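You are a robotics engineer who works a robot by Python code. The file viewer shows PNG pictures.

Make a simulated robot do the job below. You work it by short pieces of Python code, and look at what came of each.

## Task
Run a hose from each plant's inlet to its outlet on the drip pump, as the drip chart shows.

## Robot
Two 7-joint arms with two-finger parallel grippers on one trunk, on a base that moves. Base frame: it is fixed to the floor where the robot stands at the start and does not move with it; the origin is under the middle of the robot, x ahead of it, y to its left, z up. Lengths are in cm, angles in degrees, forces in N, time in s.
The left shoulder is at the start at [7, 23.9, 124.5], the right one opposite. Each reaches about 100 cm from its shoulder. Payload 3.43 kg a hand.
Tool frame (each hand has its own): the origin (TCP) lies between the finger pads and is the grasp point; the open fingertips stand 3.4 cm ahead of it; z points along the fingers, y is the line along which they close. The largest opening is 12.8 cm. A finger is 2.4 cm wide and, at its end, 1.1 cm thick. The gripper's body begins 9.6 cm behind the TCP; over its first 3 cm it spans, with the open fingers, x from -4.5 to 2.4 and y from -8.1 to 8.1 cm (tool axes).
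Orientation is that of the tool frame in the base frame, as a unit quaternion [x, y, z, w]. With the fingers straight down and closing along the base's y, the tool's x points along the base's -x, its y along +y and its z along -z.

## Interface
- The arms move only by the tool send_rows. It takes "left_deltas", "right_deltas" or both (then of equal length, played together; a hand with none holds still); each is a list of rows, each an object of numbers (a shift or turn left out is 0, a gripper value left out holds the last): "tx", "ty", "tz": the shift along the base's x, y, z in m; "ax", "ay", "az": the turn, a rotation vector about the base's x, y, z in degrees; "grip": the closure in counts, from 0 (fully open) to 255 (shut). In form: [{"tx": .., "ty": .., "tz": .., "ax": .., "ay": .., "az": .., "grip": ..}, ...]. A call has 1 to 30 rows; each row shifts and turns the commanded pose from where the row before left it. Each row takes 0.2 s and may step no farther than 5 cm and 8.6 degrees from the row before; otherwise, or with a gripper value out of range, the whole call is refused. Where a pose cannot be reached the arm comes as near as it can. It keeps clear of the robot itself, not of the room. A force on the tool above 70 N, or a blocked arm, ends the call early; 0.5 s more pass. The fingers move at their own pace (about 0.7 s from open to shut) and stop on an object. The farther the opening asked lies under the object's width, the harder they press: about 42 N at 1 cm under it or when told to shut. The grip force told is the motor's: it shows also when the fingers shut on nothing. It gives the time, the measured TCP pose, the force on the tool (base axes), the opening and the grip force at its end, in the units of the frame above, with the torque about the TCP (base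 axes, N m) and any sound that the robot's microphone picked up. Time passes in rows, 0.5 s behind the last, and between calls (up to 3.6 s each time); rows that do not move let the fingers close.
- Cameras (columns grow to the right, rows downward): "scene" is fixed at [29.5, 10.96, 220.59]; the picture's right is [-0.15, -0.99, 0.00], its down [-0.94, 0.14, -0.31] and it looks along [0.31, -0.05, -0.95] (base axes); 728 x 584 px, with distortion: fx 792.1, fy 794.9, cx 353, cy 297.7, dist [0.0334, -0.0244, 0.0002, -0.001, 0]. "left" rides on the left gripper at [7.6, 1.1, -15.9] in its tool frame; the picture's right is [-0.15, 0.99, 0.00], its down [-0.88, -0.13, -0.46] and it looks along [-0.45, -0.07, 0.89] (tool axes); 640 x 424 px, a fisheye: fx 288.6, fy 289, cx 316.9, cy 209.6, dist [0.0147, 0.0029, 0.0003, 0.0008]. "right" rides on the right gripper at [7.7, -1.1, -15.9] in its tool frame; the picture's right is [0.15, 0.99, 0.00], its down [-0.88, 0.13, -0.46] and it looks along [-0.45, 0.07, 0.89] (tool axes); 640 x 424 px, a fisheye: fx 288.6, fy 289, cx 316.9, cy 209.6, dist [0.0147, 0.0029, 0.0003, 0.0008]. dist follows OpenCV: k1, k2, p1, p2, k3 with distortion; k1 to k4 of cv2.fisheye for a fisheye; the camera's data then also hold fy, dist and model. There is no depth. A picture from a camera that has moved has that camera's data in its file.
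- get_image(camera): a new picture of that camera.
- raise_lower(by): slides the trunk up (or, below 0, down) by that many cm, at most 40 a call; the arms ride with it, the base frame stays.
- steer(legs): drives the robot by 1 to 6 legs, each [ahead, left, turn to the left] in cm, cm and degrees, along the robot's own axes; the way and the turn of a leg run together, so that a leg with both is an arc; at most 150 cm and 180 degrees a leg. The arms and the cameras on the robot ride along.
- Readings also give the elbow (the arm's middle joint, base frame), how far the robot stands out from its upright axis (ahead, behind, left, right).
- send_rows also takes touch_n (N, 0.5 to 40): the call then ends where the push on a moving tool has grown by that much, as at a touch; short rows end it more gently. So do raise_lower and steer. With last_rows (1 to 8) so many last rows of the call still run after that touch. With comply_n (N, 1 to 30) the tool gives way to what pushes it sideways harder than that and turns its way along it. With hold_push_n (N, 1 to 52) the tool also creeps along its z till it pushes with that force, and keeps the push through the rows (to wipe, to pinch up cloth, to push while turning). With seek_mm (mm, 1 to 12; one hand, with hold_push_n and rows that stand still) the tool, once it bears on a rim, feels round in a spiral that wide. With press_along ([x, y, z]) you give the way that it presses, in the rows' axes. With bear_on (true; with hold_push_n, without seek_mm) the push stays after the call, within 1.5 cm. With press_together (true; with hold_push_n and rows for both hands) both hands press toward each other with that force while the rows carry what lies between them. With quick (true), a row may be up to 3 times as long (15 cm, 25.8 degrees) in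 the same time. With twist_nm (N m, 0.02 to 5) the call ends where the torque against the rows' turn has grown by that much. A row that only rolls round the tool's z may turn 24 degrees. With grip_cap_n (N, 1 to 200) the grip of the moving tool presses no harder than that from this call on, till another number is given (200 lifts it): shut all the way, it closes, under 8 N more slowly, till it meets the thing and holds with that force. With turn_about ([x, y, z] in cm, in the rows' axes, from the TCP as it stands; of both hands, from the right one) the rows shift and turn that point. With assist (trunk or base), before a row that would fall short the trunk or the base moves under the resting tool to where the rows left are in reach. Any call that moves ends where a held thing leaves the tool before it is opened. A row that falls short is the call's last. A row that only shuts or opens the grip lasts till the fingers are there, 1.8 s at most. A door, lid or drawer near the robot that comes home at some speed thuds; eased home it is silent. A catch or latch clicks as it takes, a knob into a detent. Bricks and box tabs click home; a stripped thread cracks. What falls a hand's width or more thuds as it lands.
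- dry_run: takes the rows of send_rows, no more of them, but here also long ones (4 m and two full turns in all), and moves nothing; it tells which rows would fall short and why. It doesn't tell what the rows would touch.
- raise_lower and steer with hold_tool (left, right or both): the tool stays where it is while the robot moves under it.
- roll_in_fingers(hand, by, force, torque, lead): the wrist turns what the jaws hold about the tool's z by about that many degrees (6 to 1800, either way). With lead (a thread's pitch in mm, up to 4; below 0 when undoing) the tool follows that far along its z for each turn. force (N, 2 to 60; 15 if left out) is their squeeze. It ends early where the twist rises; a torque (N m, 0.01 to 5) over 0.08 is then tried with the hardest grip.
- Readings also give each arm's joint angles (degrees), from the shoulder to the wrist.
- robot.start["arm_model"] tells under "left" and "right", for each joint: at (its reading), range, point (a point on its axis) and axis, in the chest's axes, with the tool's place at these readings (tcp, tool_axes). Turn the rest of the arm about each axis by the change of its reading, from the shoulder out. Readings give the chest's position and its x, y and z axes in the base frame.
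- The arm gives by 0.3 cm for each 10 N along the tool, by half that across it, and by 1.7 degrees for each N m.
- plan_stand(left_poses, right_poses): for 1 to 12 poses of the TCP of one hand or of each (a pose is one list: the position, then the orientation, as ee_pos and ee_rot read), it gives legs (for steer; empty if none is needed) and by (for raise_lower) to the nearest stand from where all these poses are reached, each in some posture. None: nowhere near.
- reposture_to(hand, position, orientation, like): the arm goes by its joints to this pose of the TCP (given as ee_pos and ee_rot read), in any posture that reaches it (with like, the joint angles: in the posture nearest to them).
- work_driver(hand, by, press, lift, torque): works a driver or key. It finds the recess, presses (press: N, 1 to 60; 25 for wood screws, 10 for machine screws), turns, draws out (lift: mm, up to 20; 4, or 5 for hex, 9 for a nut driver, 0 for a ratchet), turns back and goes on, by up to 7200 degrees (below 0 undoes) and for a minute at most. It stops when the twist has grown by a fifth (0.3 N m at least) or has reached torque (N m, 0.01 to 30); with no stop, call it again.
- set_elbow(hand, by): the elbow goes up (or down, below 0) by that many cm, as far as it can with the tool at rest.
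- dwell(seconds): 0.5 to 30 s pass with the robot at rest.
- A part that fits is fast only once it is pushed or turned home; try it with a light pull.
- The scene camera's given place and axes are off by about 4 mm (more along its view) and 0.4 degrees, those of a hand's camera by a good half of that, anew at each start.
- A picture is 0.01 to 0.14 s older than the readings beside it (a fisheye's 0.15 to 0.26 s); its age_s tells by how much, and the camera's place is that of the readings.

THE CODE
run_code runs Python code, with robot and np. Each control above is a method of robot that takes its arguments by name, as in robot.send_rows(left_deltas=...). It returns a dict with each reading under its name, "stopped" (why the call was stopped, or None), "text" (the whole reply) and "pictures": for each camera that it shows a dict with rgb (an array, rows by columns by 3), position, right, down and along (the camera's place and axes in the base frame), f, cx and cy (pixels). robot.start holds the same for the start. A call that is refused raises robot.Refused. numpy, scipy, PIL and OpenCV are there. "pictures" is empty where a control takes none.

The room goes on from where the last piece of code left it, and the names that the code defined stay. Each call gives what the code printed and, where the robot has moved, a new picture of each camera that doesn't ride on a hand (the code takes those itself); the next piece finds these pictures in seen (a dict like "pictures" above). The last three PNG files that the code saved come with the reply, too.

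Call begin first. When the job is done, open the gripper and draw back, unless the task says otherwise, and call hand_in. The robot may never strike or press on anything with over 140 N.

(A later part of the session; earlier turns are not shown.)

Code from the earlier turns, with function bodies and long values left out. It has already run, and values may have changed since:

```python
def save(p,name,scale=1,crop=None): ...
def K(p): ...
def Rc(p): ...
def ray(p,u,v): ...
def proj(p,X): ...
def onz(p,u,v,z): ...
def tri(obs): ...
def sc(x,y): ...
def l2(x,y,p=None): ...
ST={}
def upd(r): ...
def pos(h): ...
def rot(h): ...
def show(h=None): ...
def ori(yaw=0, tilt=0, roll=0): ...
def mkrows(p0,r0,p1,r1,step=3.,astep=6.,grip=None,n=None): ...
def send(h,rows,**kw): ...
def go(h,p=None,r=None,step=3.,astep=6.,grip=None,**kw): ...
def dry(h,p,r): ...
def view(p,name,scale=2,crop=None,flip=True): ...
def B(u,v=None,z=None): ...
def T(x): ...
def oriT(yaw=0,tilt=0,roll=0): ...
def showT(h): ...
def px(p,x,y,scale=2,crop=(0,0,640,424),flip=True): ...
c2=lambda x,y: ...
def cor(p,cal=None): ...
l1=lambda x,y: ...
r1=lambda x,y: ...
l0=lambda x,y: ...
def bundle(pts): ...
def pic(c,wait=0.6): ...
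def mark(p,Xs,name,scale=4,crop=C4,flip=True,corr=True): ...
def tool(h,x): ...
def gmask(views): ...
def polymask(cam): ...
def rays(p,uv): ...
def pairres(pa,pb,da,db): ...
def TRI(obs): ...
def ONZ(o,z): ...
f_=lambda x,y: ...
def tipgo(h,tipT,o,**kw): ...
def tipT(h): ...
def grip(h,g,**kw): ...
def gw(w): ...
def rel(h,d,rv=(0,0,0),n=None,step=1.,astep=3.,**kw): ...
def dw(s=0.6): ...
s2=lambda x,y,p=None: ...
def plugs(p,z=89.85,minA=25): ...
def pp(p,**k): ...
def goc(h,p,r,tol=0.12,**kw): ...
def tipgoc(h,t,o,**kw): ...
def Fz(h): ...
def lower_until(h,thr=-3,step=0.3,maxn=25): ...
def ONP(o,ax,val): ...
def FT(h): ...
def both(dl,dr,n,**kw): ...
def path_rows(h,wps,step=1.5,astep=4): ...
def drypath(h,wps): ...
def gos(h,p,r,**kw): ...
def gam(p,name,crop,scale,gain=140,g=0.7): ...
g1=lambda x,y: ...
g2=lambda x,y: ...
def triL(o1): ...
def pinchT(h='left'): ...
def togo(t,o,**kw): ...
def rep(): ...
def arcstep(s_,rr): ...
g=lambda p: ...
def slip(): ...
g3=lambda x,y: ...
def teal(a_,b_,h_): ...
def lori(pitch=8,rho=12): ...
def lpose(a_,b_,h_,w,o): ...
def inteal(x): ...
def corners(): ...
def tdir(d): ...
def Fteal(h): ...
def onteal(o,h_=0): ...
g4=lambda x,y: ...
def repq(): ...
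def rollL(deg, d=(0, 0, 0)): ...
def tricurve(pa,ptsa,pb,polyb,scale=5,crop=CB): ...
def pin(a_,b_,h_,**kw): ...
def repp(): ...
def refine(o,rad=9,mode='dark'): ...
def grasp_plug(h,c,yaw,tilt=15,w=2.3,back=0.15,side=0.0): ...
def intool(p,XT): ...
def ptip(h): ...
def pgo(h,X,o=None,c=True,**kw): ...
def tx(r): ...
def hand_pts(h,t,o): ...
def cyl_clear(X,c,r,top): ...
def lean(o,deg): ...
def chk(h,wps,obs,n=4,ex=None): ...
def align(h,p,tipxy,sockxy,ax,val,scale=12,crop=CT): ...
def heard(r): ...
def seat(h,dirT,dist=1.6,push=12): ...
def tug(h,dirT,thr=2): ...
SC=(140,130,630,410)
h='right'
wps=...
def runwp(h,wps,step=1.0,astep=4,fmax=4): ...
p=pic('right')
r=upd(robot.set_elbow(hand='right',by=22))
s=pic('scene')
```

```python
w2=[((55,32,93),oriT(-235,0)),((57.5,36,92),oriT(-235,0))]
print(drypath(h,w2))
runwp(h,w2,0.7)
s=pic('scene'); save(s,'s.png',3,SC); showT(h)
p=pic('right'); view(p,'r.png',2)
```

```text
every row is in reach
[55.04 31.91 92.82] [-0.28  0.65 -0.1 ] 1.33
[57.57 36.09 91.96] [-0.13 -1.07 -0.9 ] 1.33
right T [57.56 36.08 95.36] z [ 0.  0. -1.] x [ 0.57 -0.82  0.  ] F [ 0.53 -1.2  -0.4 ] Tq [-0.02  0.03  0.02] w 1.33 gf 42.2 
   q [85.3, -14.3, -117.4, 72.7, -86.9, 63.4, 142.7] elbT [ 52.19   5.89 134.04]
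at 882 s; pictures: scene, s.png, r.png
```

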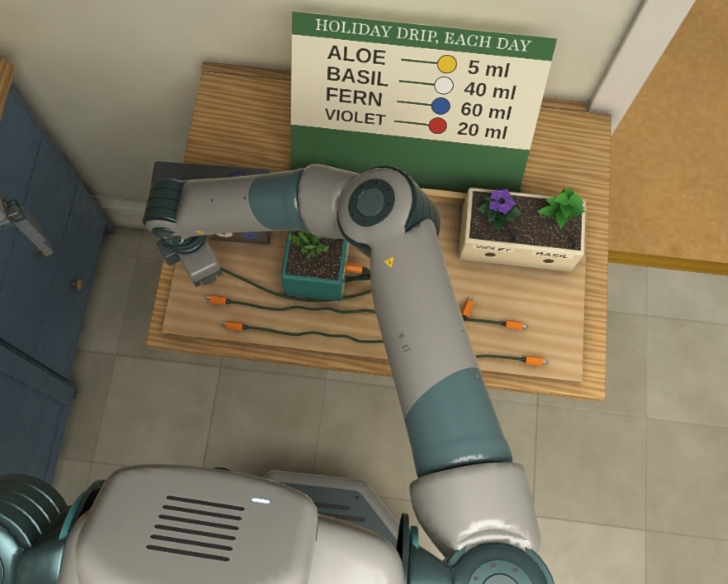

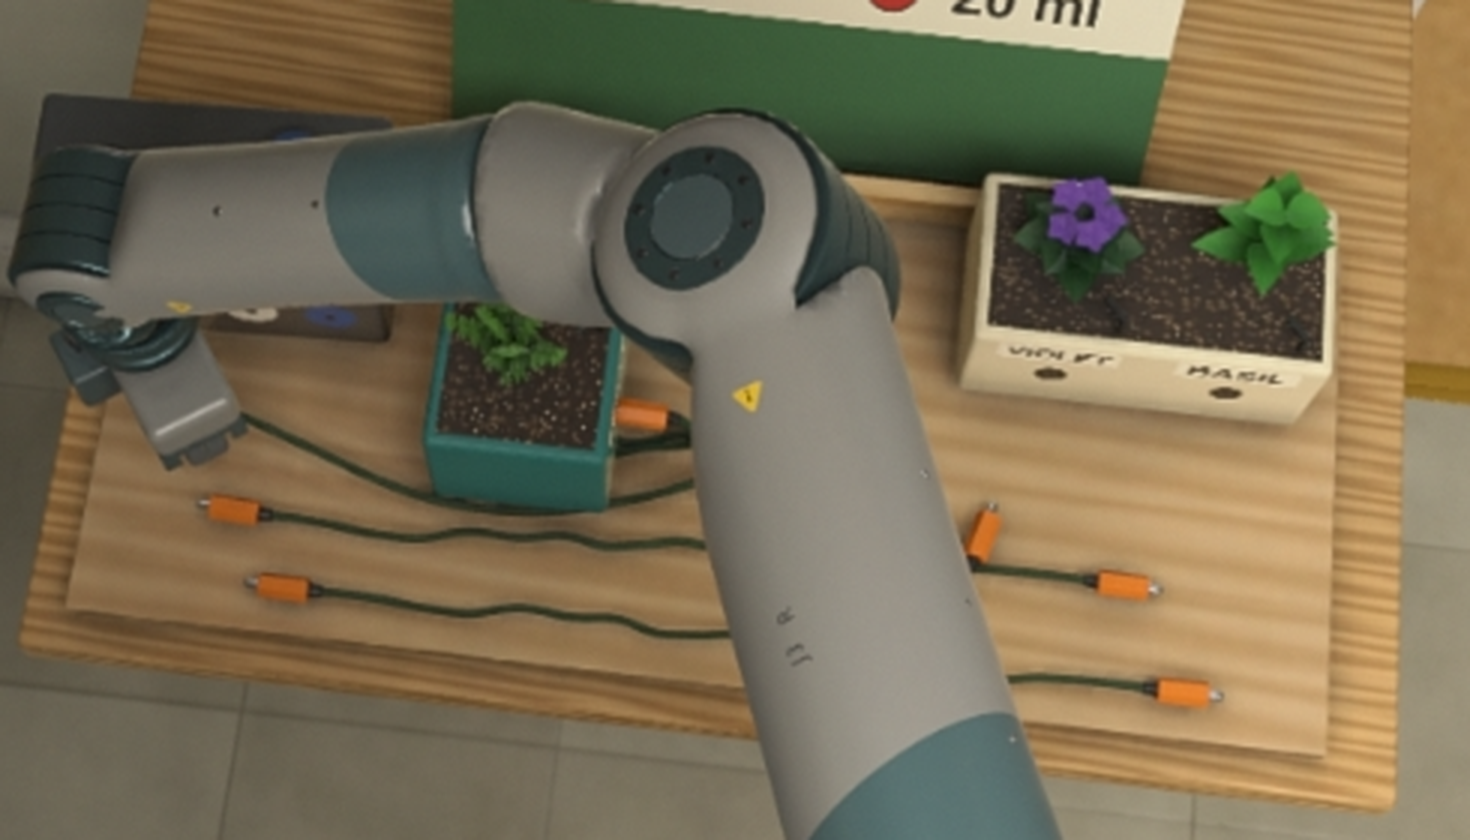

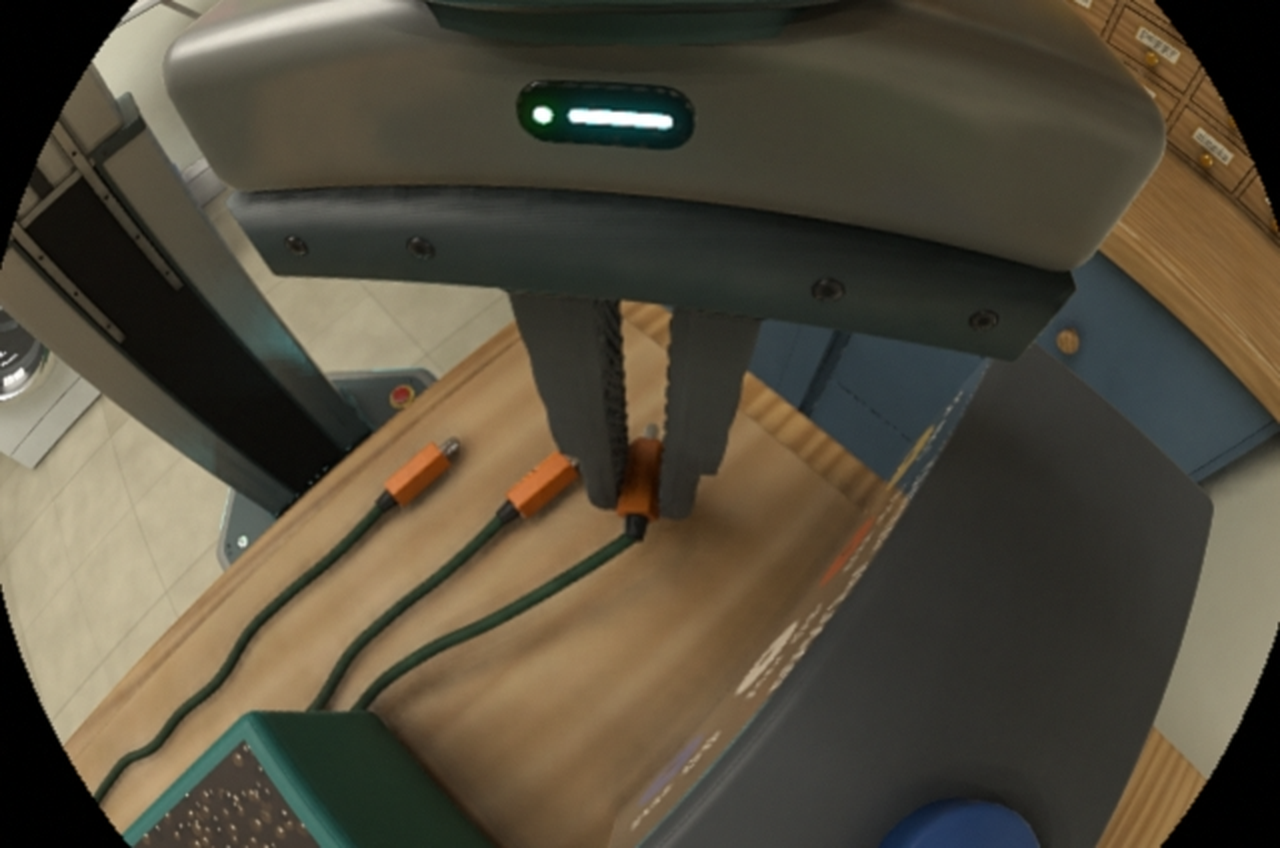

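```python
tipgo(h,(57.5,36.3,90.2),oriT(-235,0),step=0.6); dw(0.5)
rel(h,(0,0,89.4-tipT(h)[2]),step=0.3,touch_n=3); dw(0.5); print(tipT(h),FT(h))
grip(h,gw(1.9)); grip(h,gw(2.8)); dw(0.5); rel(h,(0,0,6),step=1)
w3=[((48,26,100),oriT(-200,0)),((46,8,102),oriT(-110,0)),((53,-8,100),oriT(-20,0))]
print(drypath(h,w3)); send(h,path_rows(h,w3,2,6)); dw(0.5); showT(h)
s=pic('scene'); save(s,'s.png',3,SC)
p=pic('right'); view(p,'r.png',2); pp(p)
```

```text
[57.47 36.34 89.29] [-0.42  0.41 -0.2 ]
every row is in reach
right T [ 52.93  -7.99 103.46] z [ 0. -0. -1.] x [-0.94  0.34 -0.  ] F [-0.03  0.1  -0.3 ] Tq [ 0.01 -0.02 -0.01] w 2.82 gf 0.0 
   q [101.3, 45.9, -125.4, 124.4, -99.7, 63.1, -81.6] elbT [ 43.27 -36.71 143.1 ] 
{'c': array([49.7 , 30.53, 89.85]), 'ang': np.float64(86.0), 'size': array([3.17, 1.43]), 'A': 136, 'px': array([590.49,  88.89])}
{'c': array([53.94, 33.98, 89.85]), 'ang': np.float64(82.8), 'size': array([3.21, 1.47]), 'A': 114, 'px': array([602.47, 117.97])}
{'c': array([ 49.15, -20.81,  89.85]), 'ang': np.float64(91.9), 'size': array([2.83, 1.42]), 'A': 289, 'px': array([194.9 , 139.12])}
{'c': array([57.37, 36.21, 89.85]), 'ang': np.float64(107.0), 'size': array([3.16, 1.92]), 'A': 130, 'px': array([608.1 , 139.42])}
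{'c': array([57.06, -9.06, 89.85]), 'ang': np.float64(164.2), 'size': array([2.79, 1.46]), 'A': 309, 'px': array([313.69, 183.17])}
{'c': array([ 54.97, -17.18,  89.85]), 'ang': np.float64(90.4), 'size': array([2.83, 1.43]), 'A': 286, 'px': array([239.34, 180.1 ])}
{'c': array([63.17, 13.64, 89.85]), 'ang': np.float64(80.2), 'size': array([3.61, 1.87]), 'A': 287, 'px': array([495.86, 197.35])}
{'c': array([74.32, 13.39, 89.85]), 'ang': np.float64(76.3), 'size': array([3.51, 2.05]), 'A': 198, 'px': array([485.62, 264.86])}
at 900 s; pictures: scene, s.png, r.png
```

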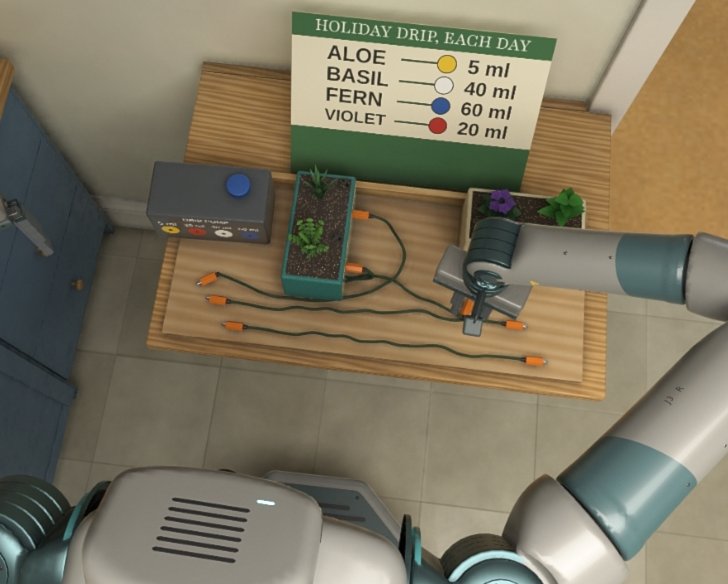

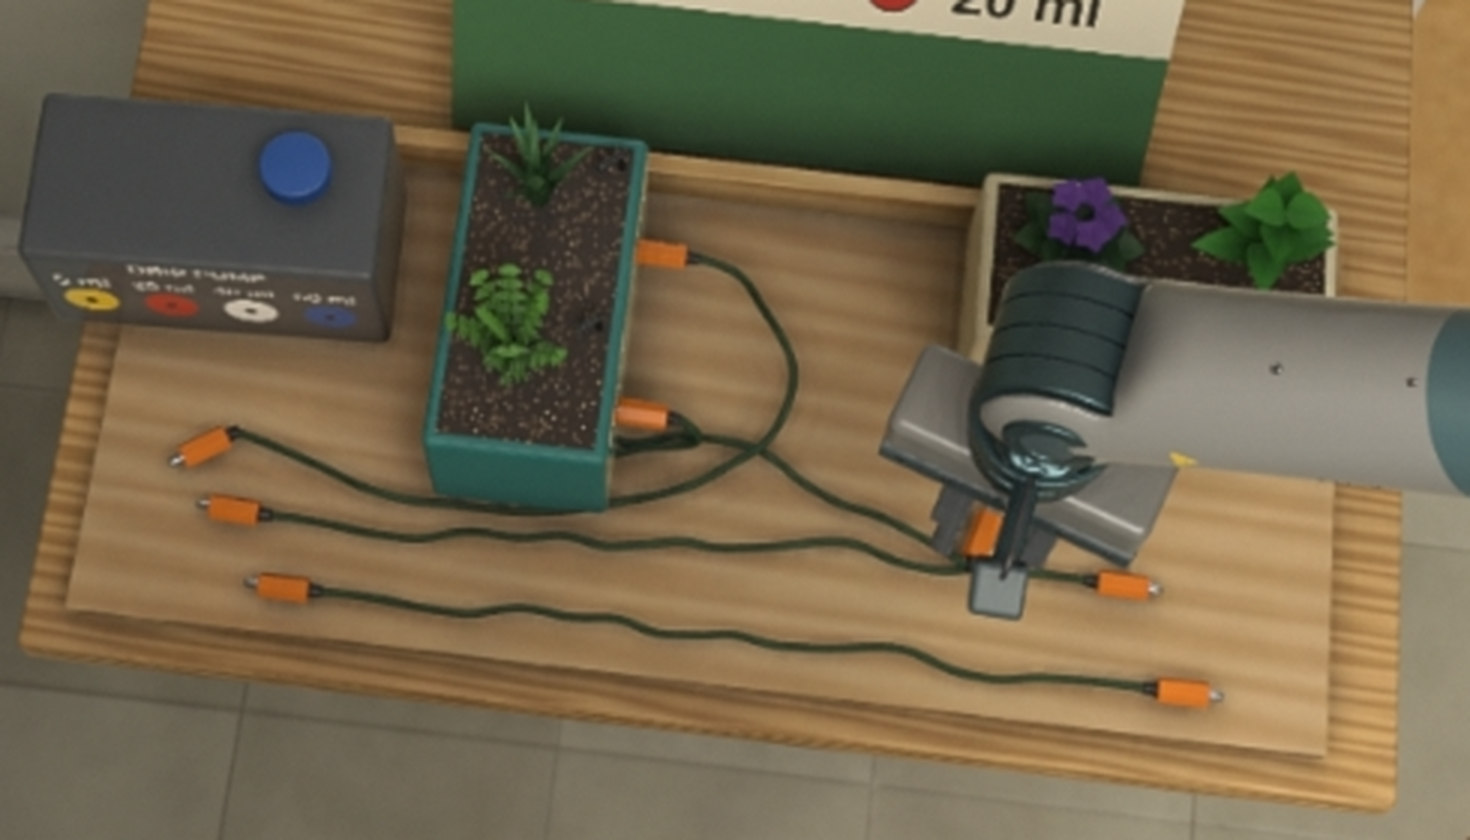

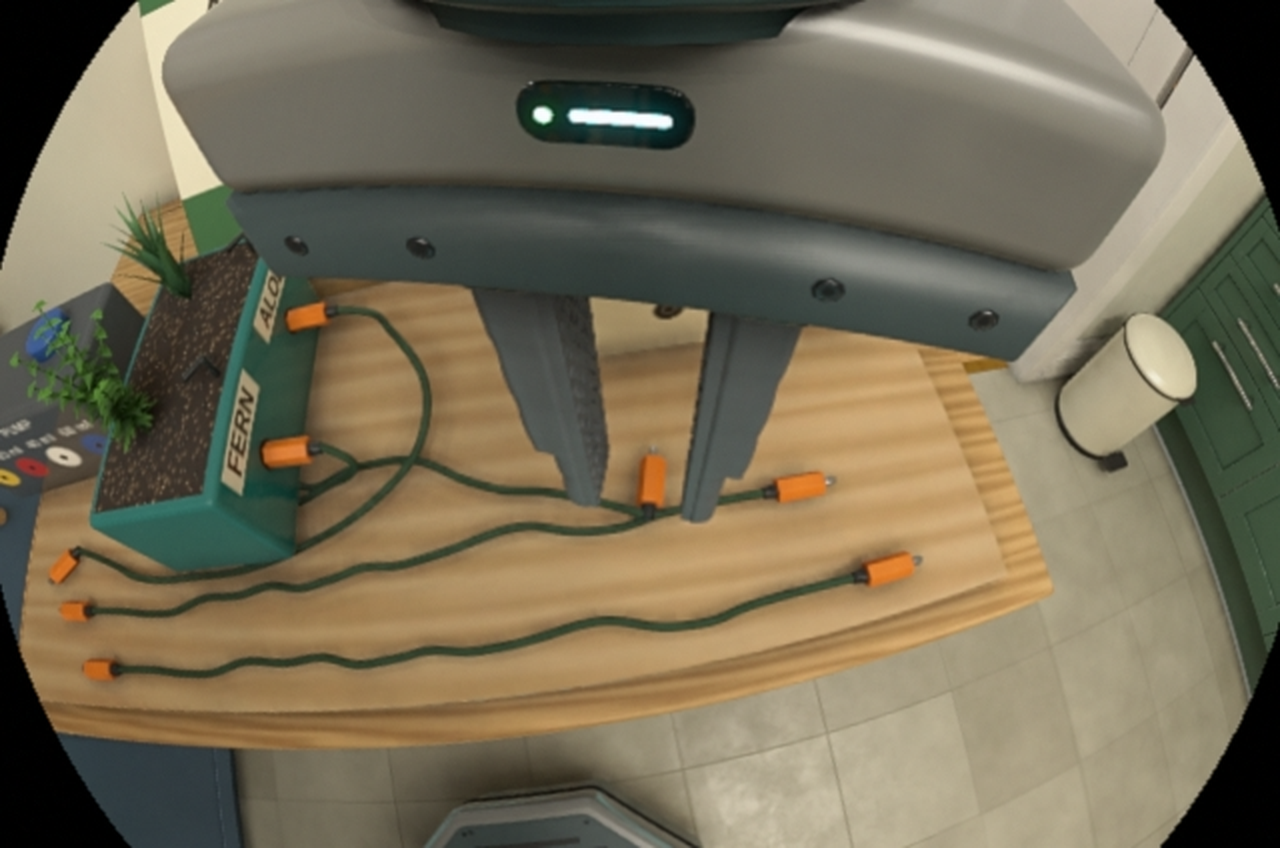

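```python
ok=grasp_plug(h,(57.1,-9.1),-16,tilt=0,w=2.2,back=-0.3); print(ok)
if ok:
    w4=[((57.3,-9.1,91.5),oriT(-16,0)),((48,-4,91.5),oriT(-80,0)),((42,6,91.5),oriT(-150,0))]
    print(drypath(h,w4)); runwp(h,w4,0.8)
s=pic('scene'); save(s,'s.png',3,SC)
p=pic('right'); view(p,'r.png',2)
```

```text
at [57.39 -9.31 89.24] want [57.39 -9.18] 89.33
w 1.34 F [-0.55 -0.66  1.6 ]
True
every row is in reach
[57.33 -9.   91.58] [ 0.48  0.13 -0.9 ] 1.34
[47.97 -3.97 91.47] [ 0.32 -0.02 -0.6 ] 1.34
[42.01  5.86 91.55] [-0.3   0.33 -1.  ] 1.34
at 918 s; pictures: scene, s.png, r.png
```

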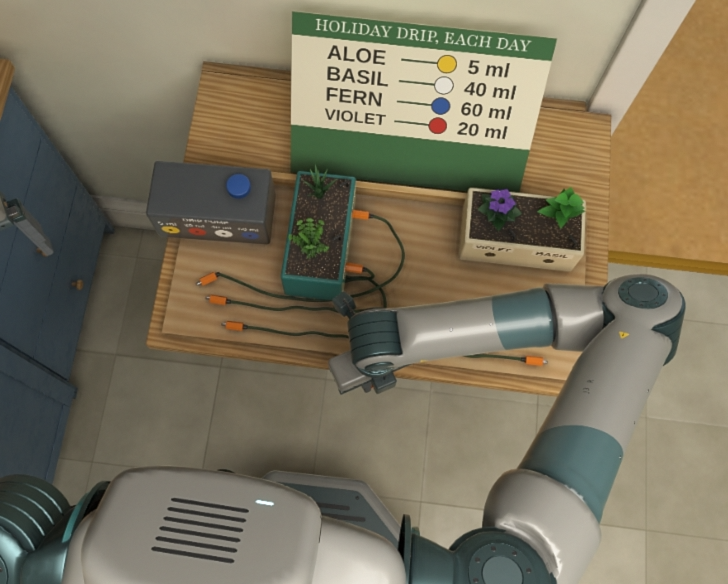

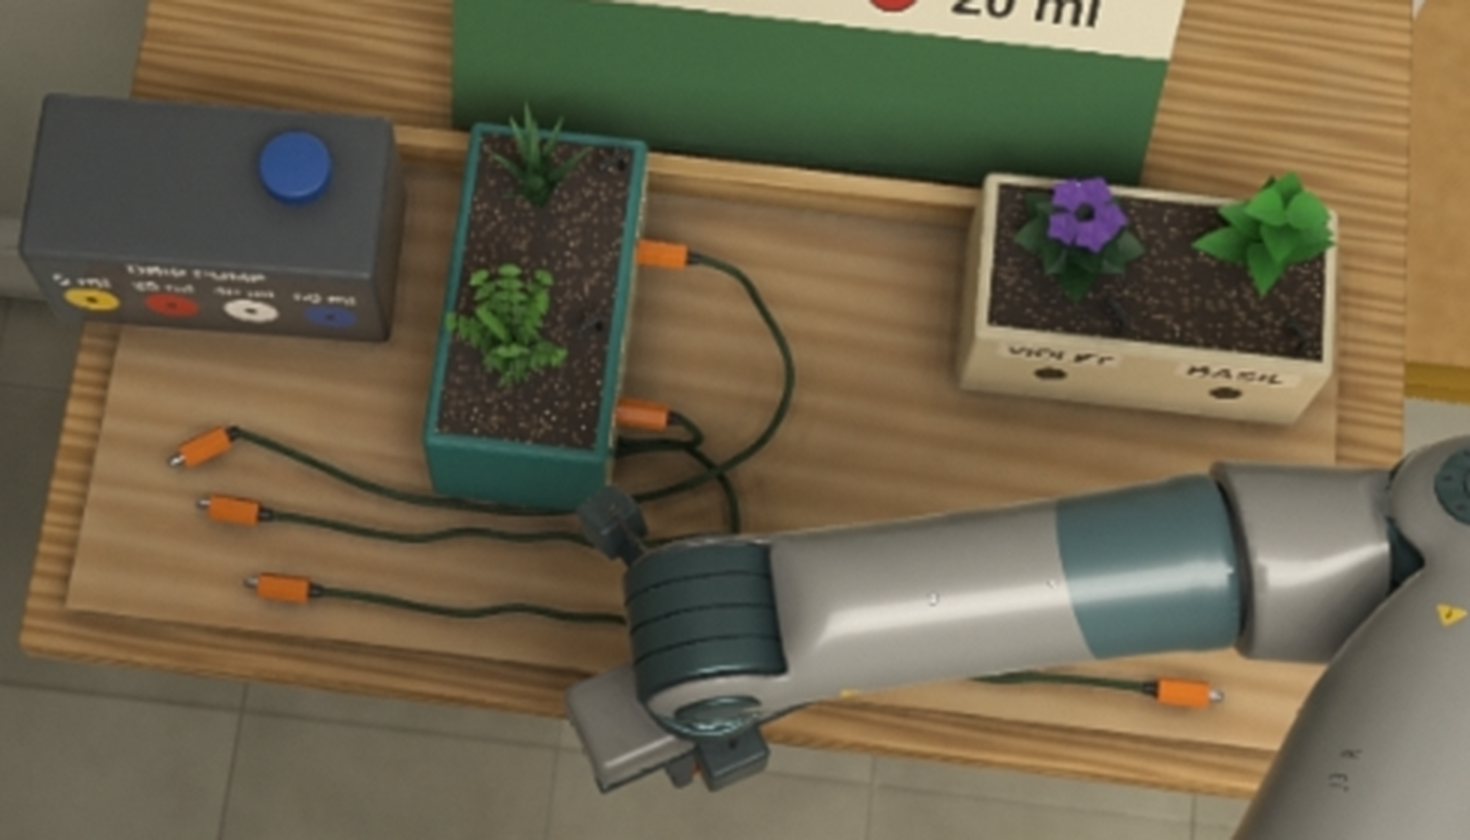

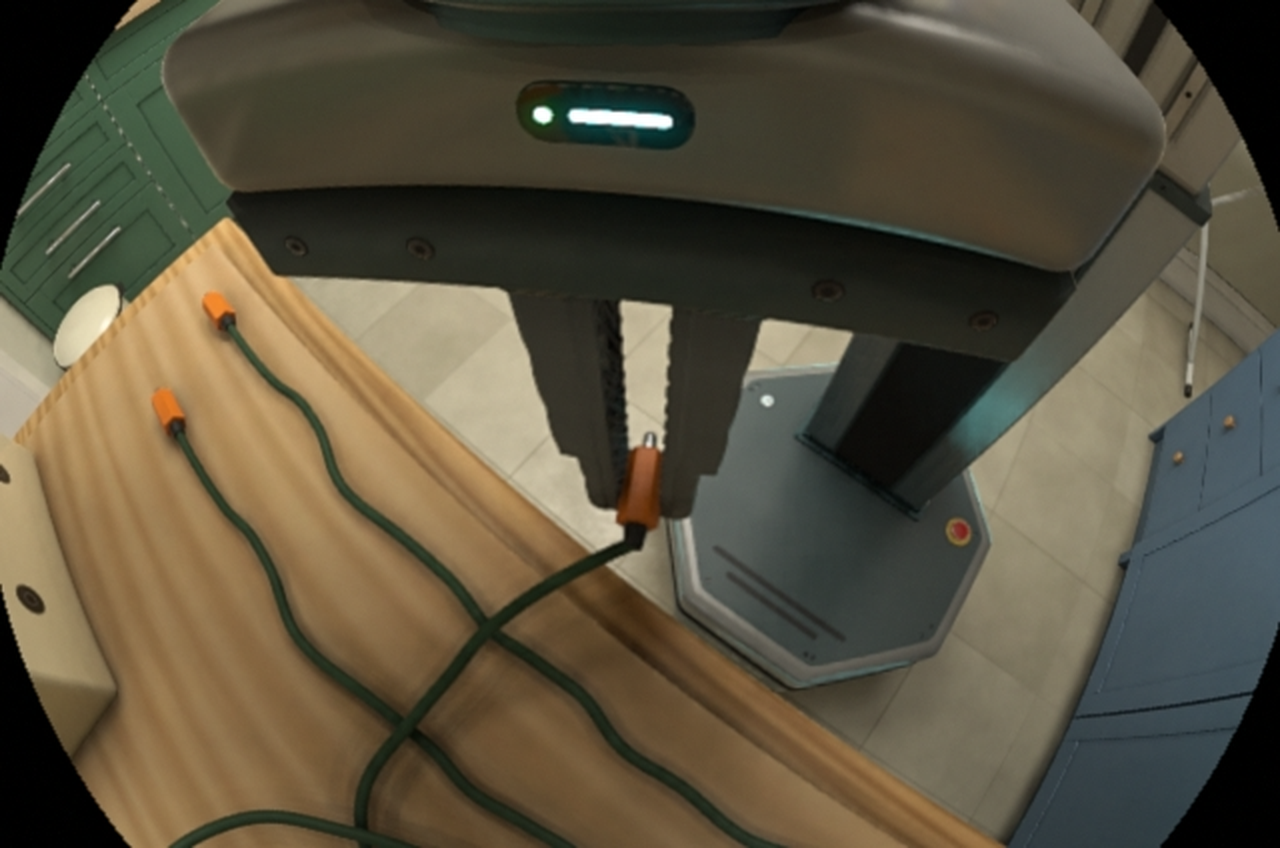

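```python
w5=[((44,-1,91.2),oriT(-120,0)),((49,-4,91),oriT(-90,0)),((52,-4.5,90.6),oriT(-90,0))]
runwp(h,w5,0.7)
rel(h,(0,0,89.4-tipT(h)[2]),step=0.3,touch_n=3); dw(0.5); print(tipT(h),FT(h))
grip(h,gw(1.7)); grip(h,gw(2.1)); dw(0.5); rel(h,(0,0,6),step=1)
tipgo(h,(57,-6,100),oriT(-60,0),step=1.5,astep=5); dw(0.5)
s=pic('scene'); save(s,'s.png',3,SC)
p=pic('right'); view(p,'r.png',2); pp(p)
```

```text
[44.03 -1.11 91.14] [-0.97  0.15  0.8 ] 1.34
[48.93 -3.7  91.04] [-0.48 -0.13 -0.4 ] 1.34
[52.07 -4.63 90.67] [-0.48 -0.13 -0.5 ] 1.34
[52.06 -4.58 89.36] [ 0.24  0.27 -0.2 ]
{'c': array([62.38, 12.57, 89.85]), 'ang': np.float64(85.2), 'size': array([3.42, 1.71]), 'A': 431, 'px': array([465.03,  52.26])}
{'c': array([51.78, -5.17, 89.85]), 'ang': np.float64(98.1), 'size': array([2.83, 1.25]), 'A': 327, 'px': array([280.98, 110.07])}
{'c': array([73.59, 12.39, 89.85]), 'ang': np.float64(81.1), 'size': array([3.37, 1.87]), 'A': 311, 'px': array([519.04, 124.18])}
{'c': array([ 49.28, -21.12,  89.85]), 'ang': np.float64(89.8), 'size': array([2.82, 1.41]), 'A': 212, 'px': array([189.67, 206.33])}
{'c': array([ 55.12, -17.45,  89.85]), 'ang': np.float64(88.6), 'size': array([2.85, 1.4 ]), 'A': 243, 'px': array([243.38, 212.05])}
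at 936 s; pictures: scene, s.png, r.png
```

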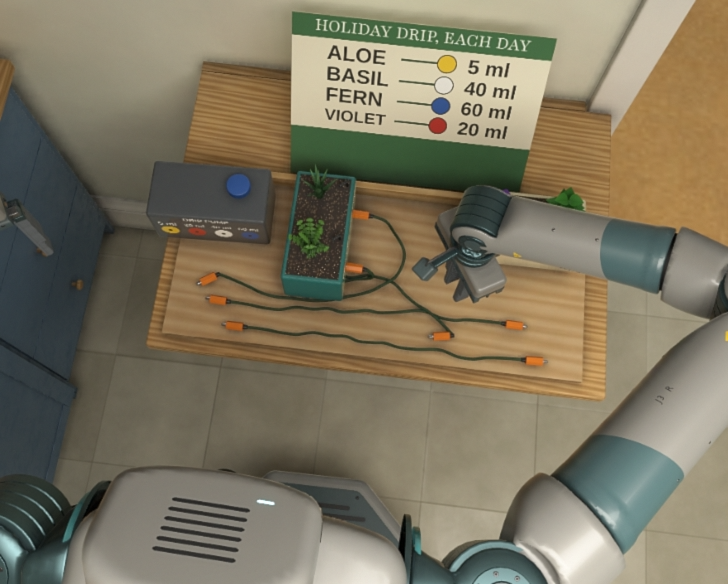

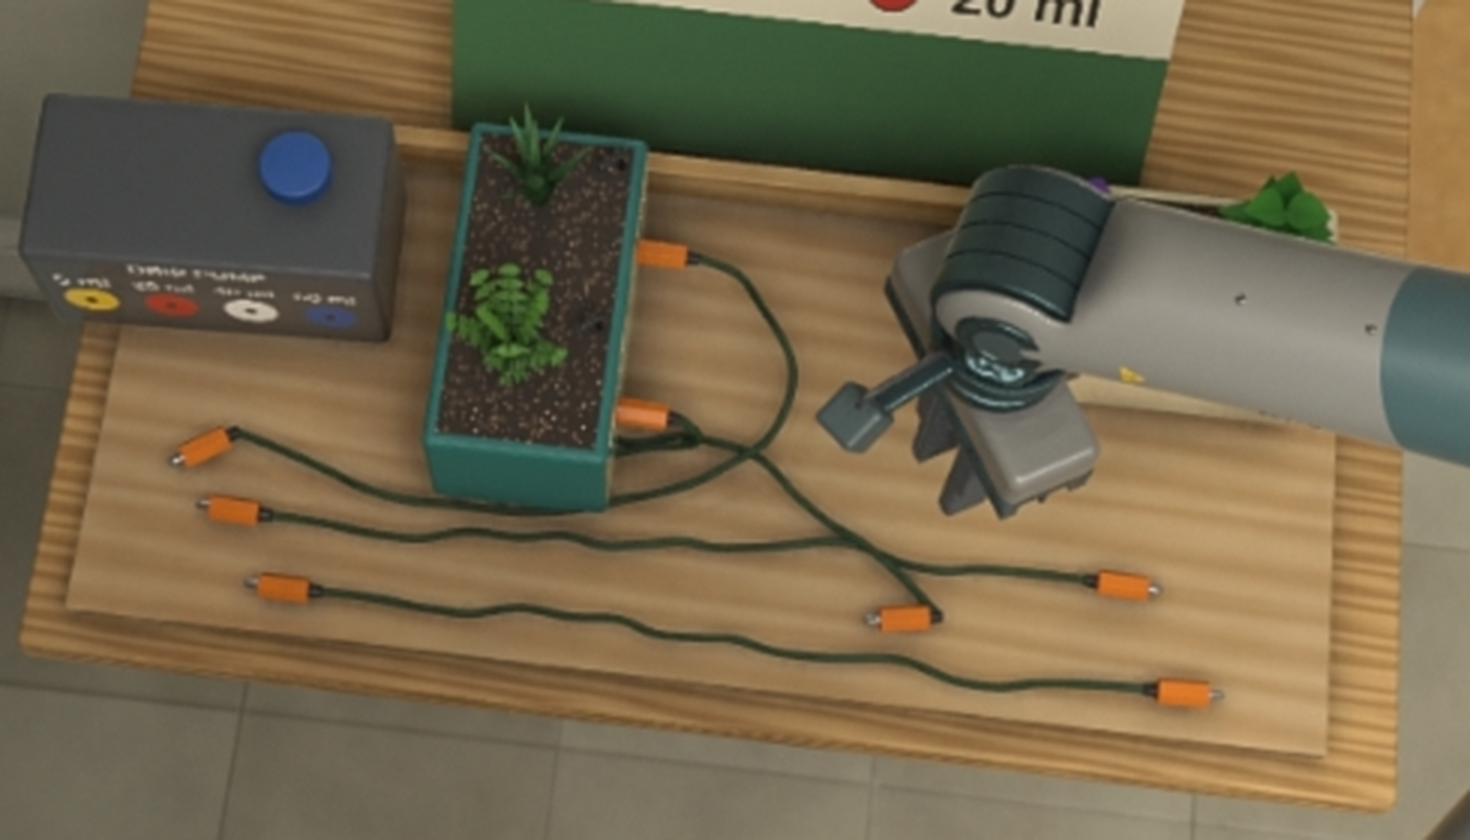

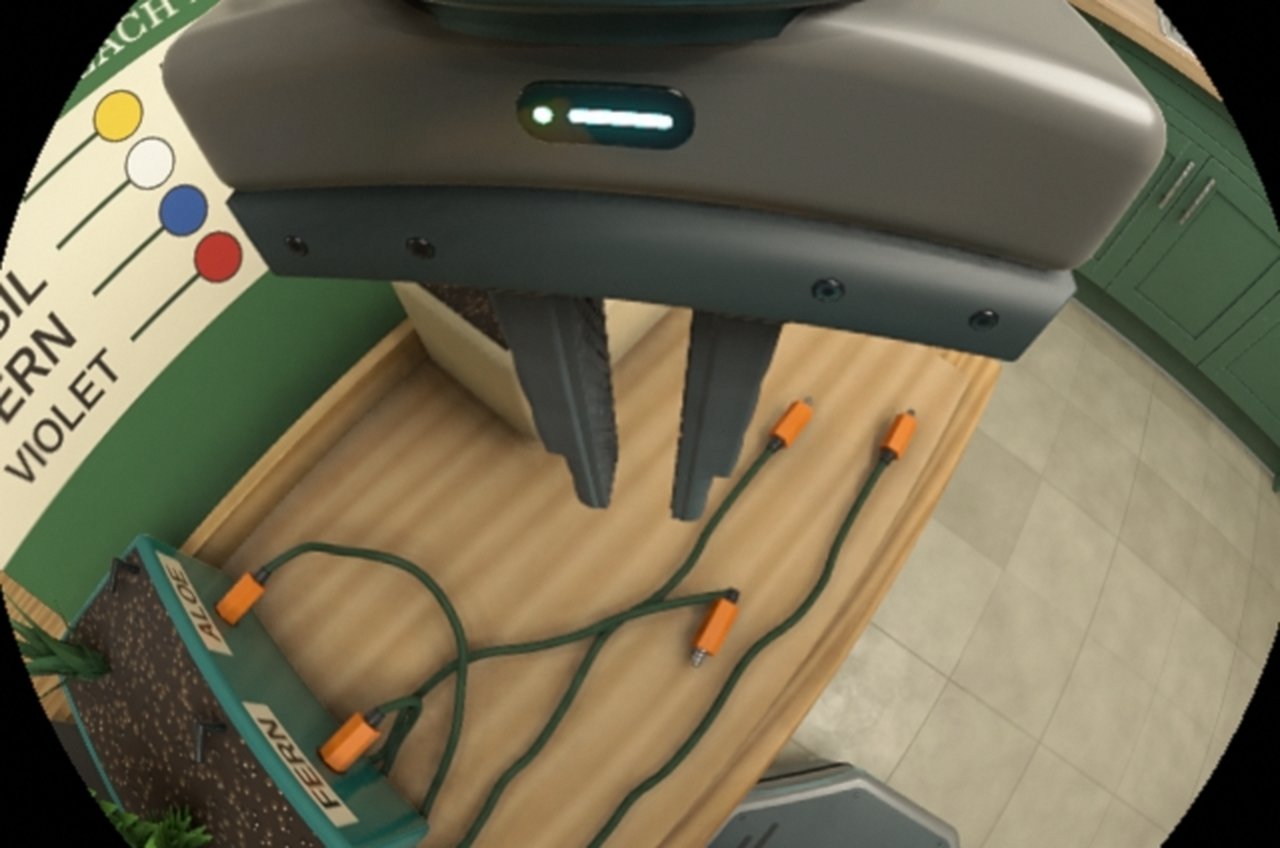

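```python
tipgo('right',(50,-28,112),oriT(-60,0),step=2.5,astep=6); dw(0.5); showT('right')
h='left'
w6=[((46,35,110),oriT(60,0)),((48,10,108),oriT(90,0)),((62,-1.5,104),oriT(90,0)),((65.5,-1.5,92),oriT(90,0))]
print(drypath(h,w6+[((65.5,7,89.4),oriT(90,0)),((53,6,89.4),oriT(90,0))]))
```

```text
right T [ 50.07 -27.89 115.28] z [-0.    0.01 -1.  ] x [-0.5   0.87  0.01] F [ 0.03 -0.1   0.3 ] Tq [ 0.05  0.04 -0.02] w 2.14 gf 0.0 
   q [105.0, 78.4, -106.3, 123.0, -88.2, 86.9, -75.8] elbT [ 23.42 -48.82 140.64] 
every row is in reach
at 940 s; pictures: scene
```

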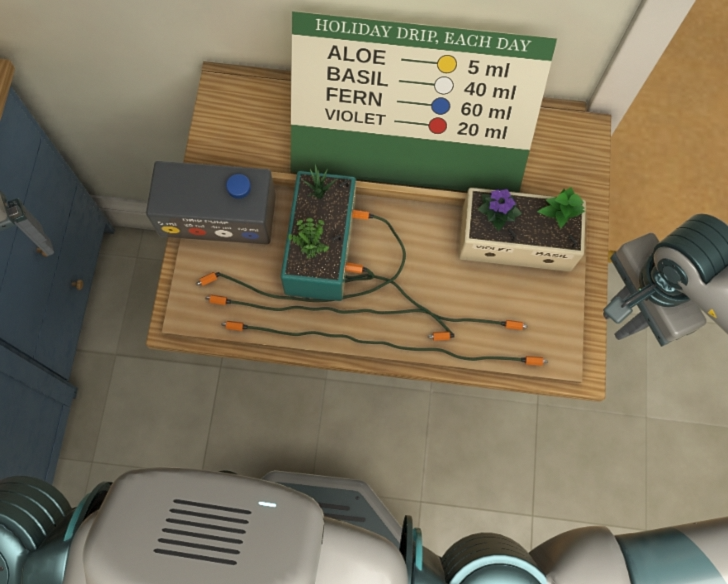

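```python
grip(h,gw(0.2))
send(h,path_rows(h,w6[:2],2.5,6)); dw(0.5); showT(h)
if T(ST['left_elbow'])[2]<134: upd(robot.set_elbow(hand='left',by=float(138-T(ST['left_elbow'])[2]))); showT(h)
send(h,path_rows(h,w6[2:],1.5,6)); dw(0.5); showT(h)
rel(h,(0,0,-3.2),step=0.3,touch_n=2.5); dw(0.5); print(tipT(h),FT(h))
p=pic('left'); view(p,'l.png',2)
```

```text
left T [ 47.87   9.87 111.42] z [ 0.  0. -1.] x [ 0. -1. -0.] F [ 0.23 -0.87  0.1 ] Tq [-0.02 -0.01  0.01] w 0.01 gf 31.7 
   q [100.0, 6.0, -105.8, 116.1, -87.7, 72.6, 18.4] elbT [ 54.19  41.83 145.17] 
left T [65.34 -1.54 95.33] z [ 0.  0. -1.] x [ 0. -1. -0.] F [-0.15  0.17  0.4 ] Tq [-0.01 -0.   -0.01] w 0.01 gf 31.5 
   q [80.6, -12.6, -110.2, 58.4, -88.8, 69.6, -17.5] elbT [ 52.13  27.68 130.81] 
stopped: stopped in row 11 (left hand): the force on the tool changed by as much as was asked; the commanded pose now lies on the row's line, as far along as the tool got
[65.54 -1.44 89.22] [ 1.26 -0.08  1.  ]
at 957 s; pictures: scene, l.png
```

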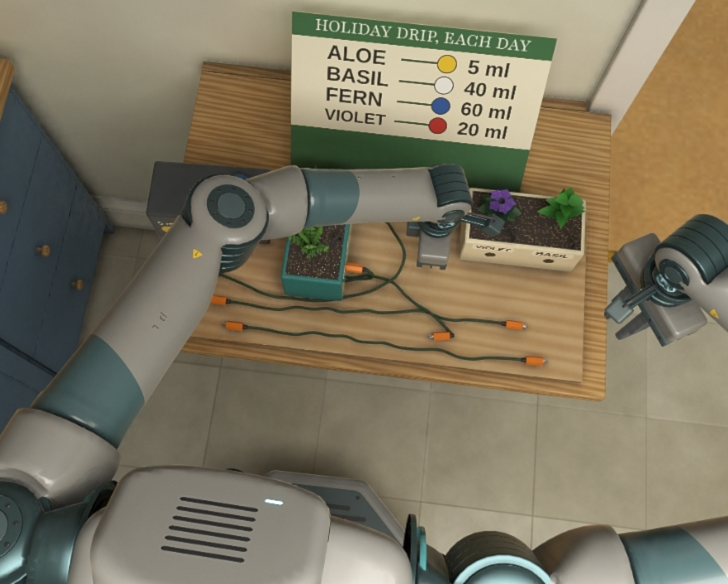

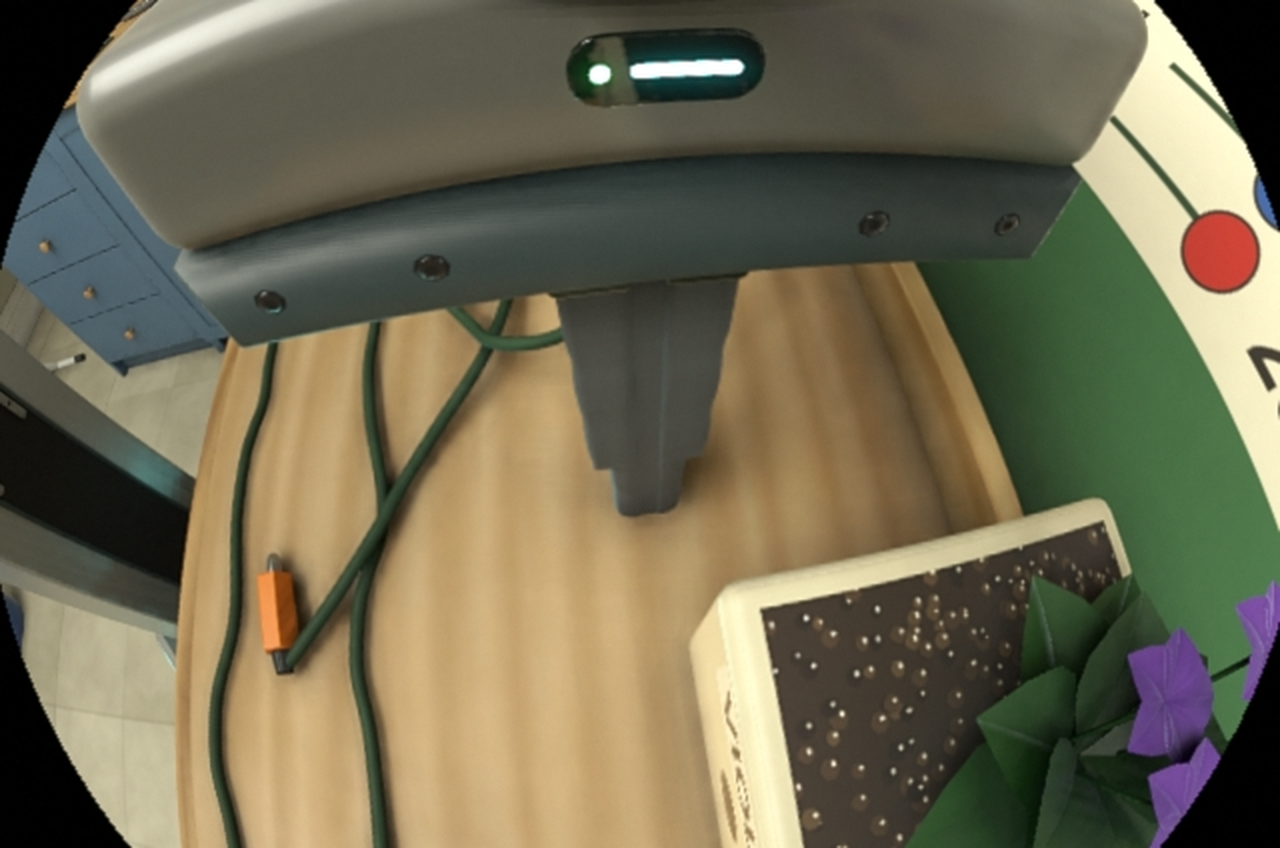

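```python
rel(h,(0,0,0.13),n=1); rel(h,(0,9.3,0),step=0.4,touch_n=5); dw(2); print(tipT(h),FT(h))
rel(h,(-1.5,-2.8,0),step=0.4); rel(h,(-9.0,0.5,0),step=0.4,touch_n=5); dw(1.5); print(tipT(h),FT(h))
p=pic('left'); view(p,'l0.png',2)
rel(h,(1,-1.2,0.1),step=0.4); rel(h,(0,0,6),step=1); rel(h,(-5,10,4),step=1.5); dw(1)
p=pic('left'); view(p,'l.png',2); pp(p)
s=pic('scene'); save(s,'s.png',3,SC)
```

```text
[65.47  7.81 89.28] [-0.21 -1.92  0.5 ]
[55.1   5.46 89.43] [ 0.03 -0.51  0.  ]
{'c': array([62.66, 11.66, 89.85]), 'ang': np.float64(84.9), 'size': array([3.37, 1.78]), 'A': 475, 'px': array([205.13, 142.51])}
{'c': array([73.76, 11.47, 89.85]), 'ang': np.float64(77.9), 'size': array([3.46, 1.95]), 'A': 344, 'px': array([125.85, 161.31])}
at 982 s; pictures: scene, l0.png, l.png, s.png
```

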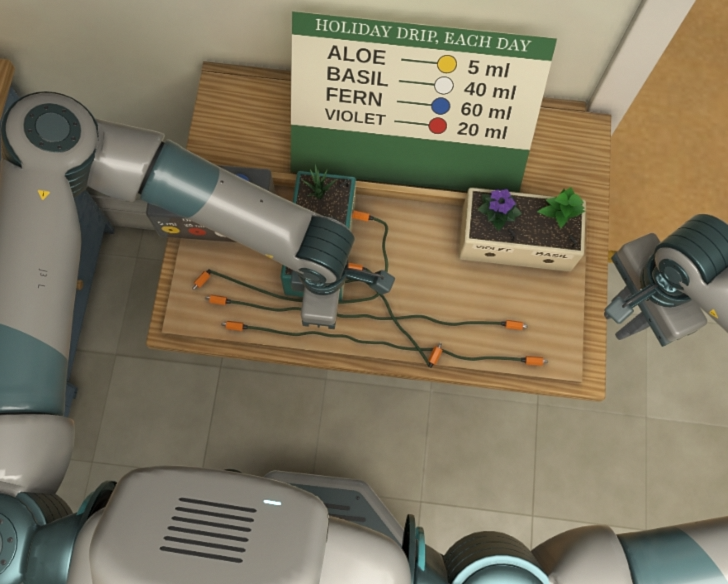

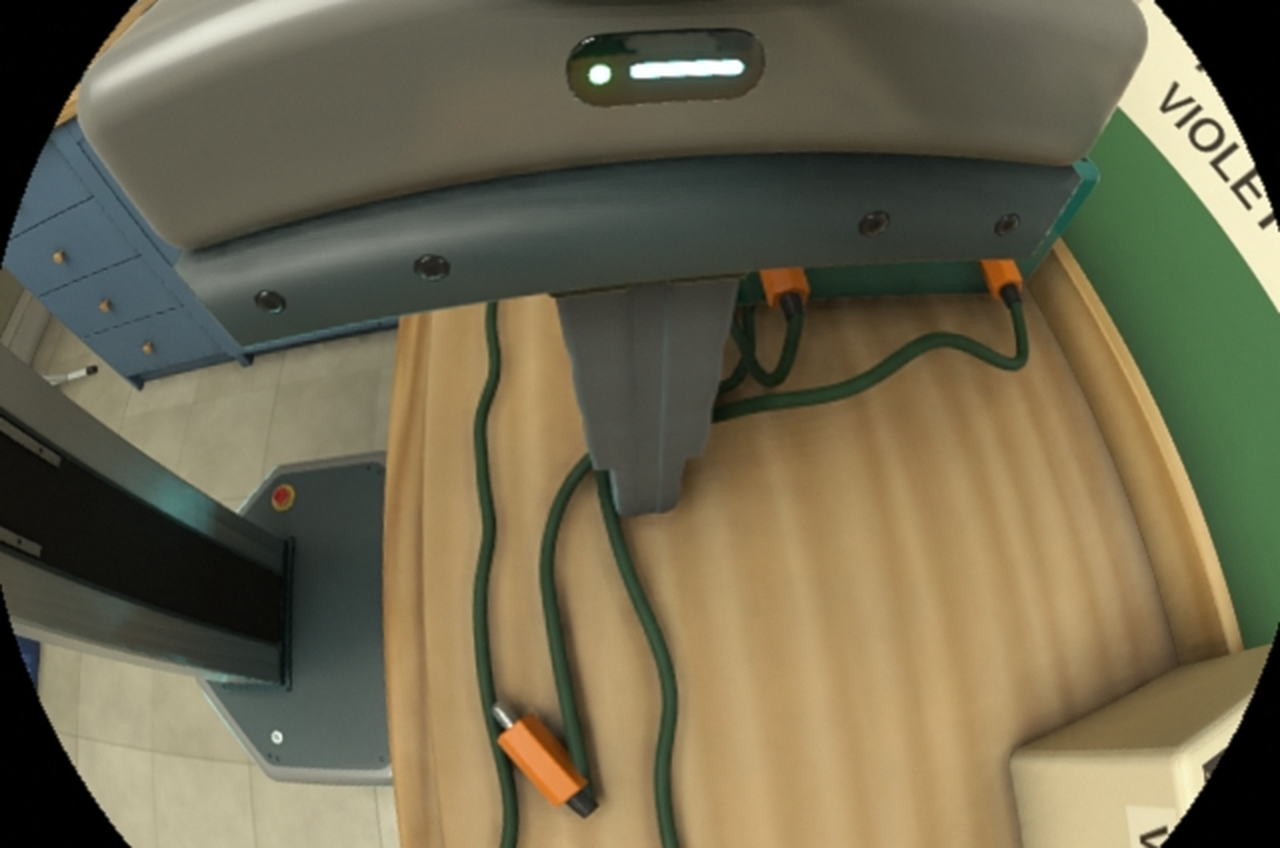

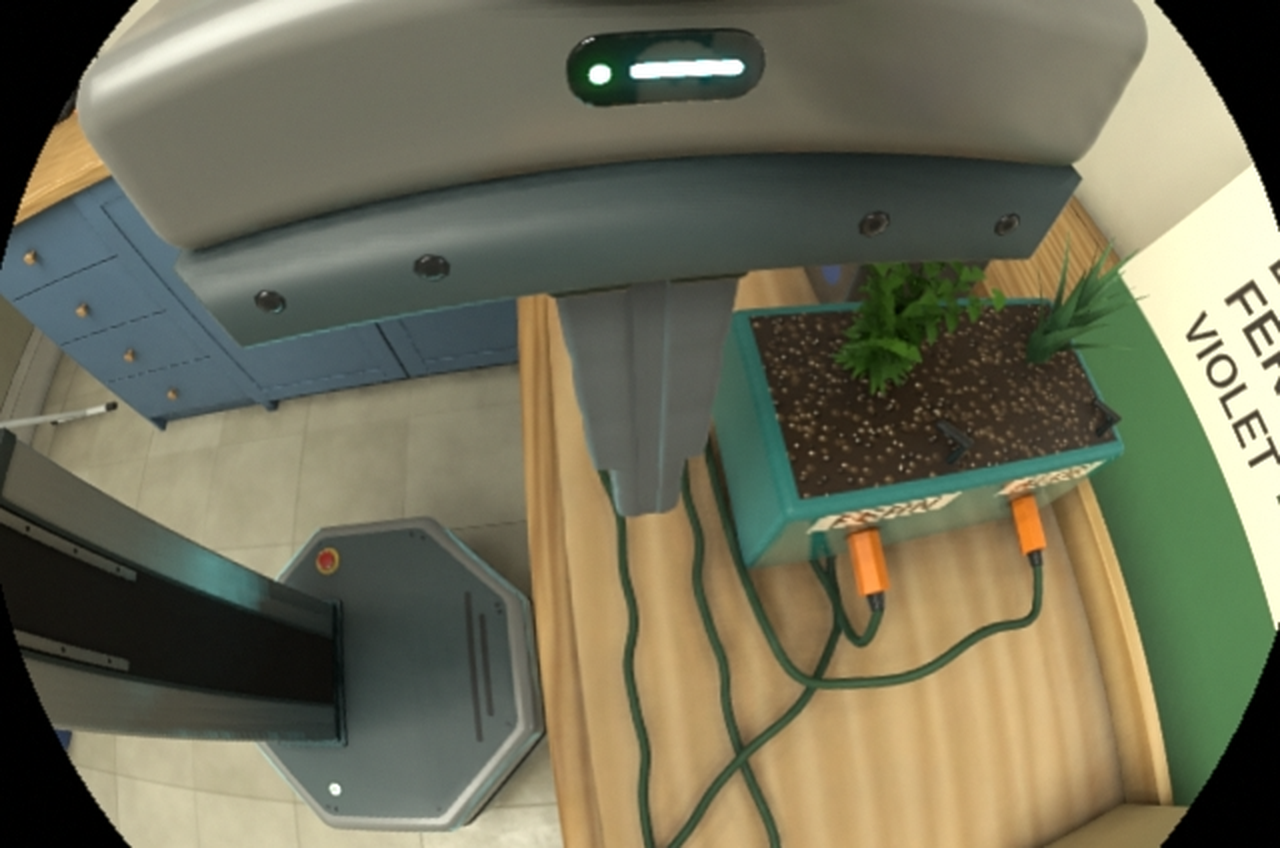

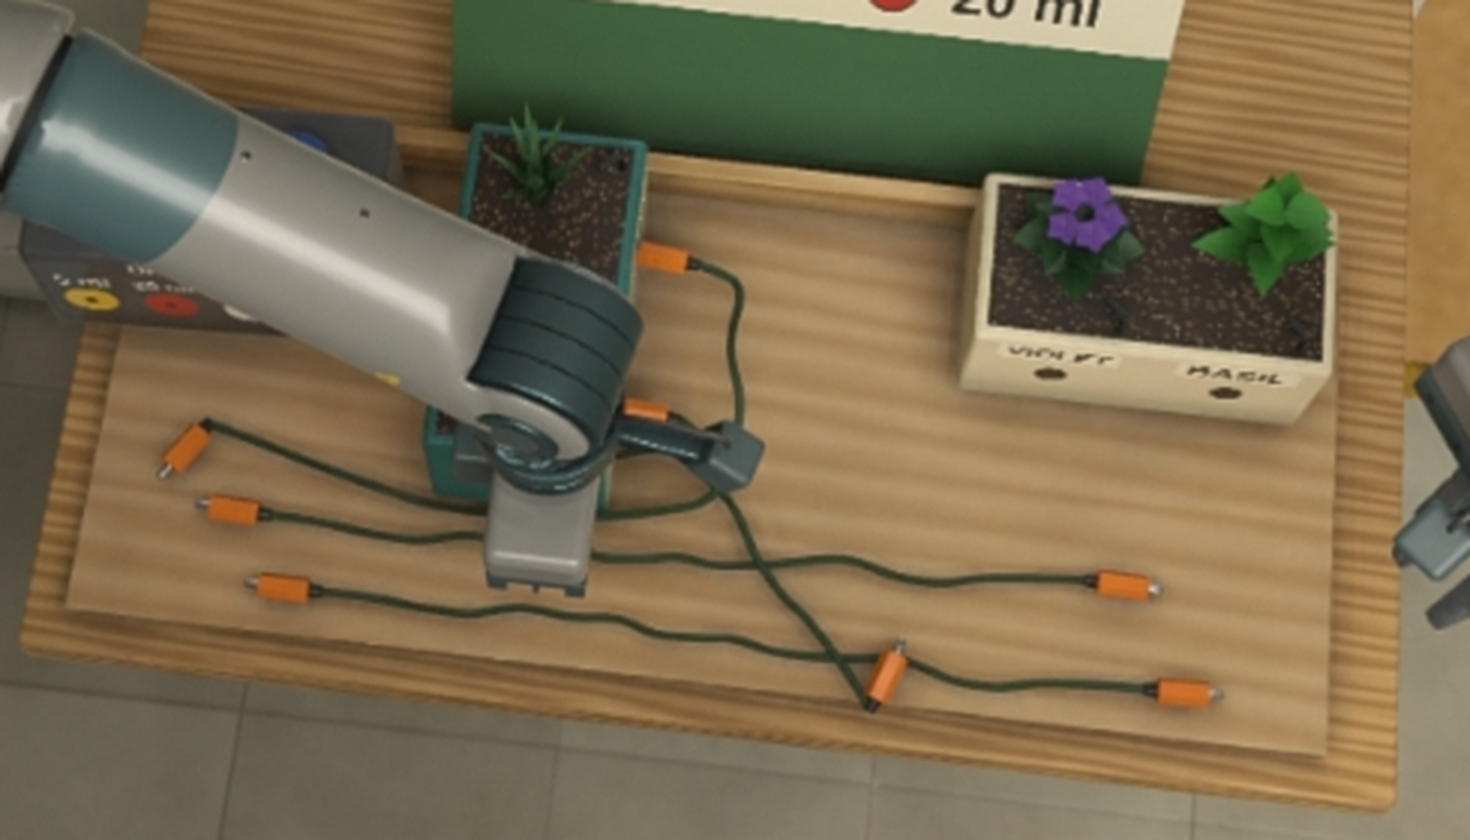

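```python
def rect(uc,vc,yaw=0,z=89.3,n=10):
    pts=[]
    for a in np.linspace(-10,10,2*n+1): pts+= [(a,5.1),(a,-5.1)]
    for b in np.linspace(-5.1,5.1,n+1): pts+= [(10,b),(-10,b)]
    c_,s_=np.cos(np.radians(yaw)),np.sin(np.radians(yaw))
    return [B(uc+a*c_-b*s_,vc+a*s_+b*c_,z) for a,b in pts]
mark(s,rect(66.1,-1.65),'s.png',5,(290,170,490,380),flip=False)
mark(p,rect(66.1,-1.65),'l0.png',4,(30,0,330,220))
view(p,'l.png',10,(100,110,230,200))
```

```text
at 982 s; pictures: s.png, l0.png, l.png
```

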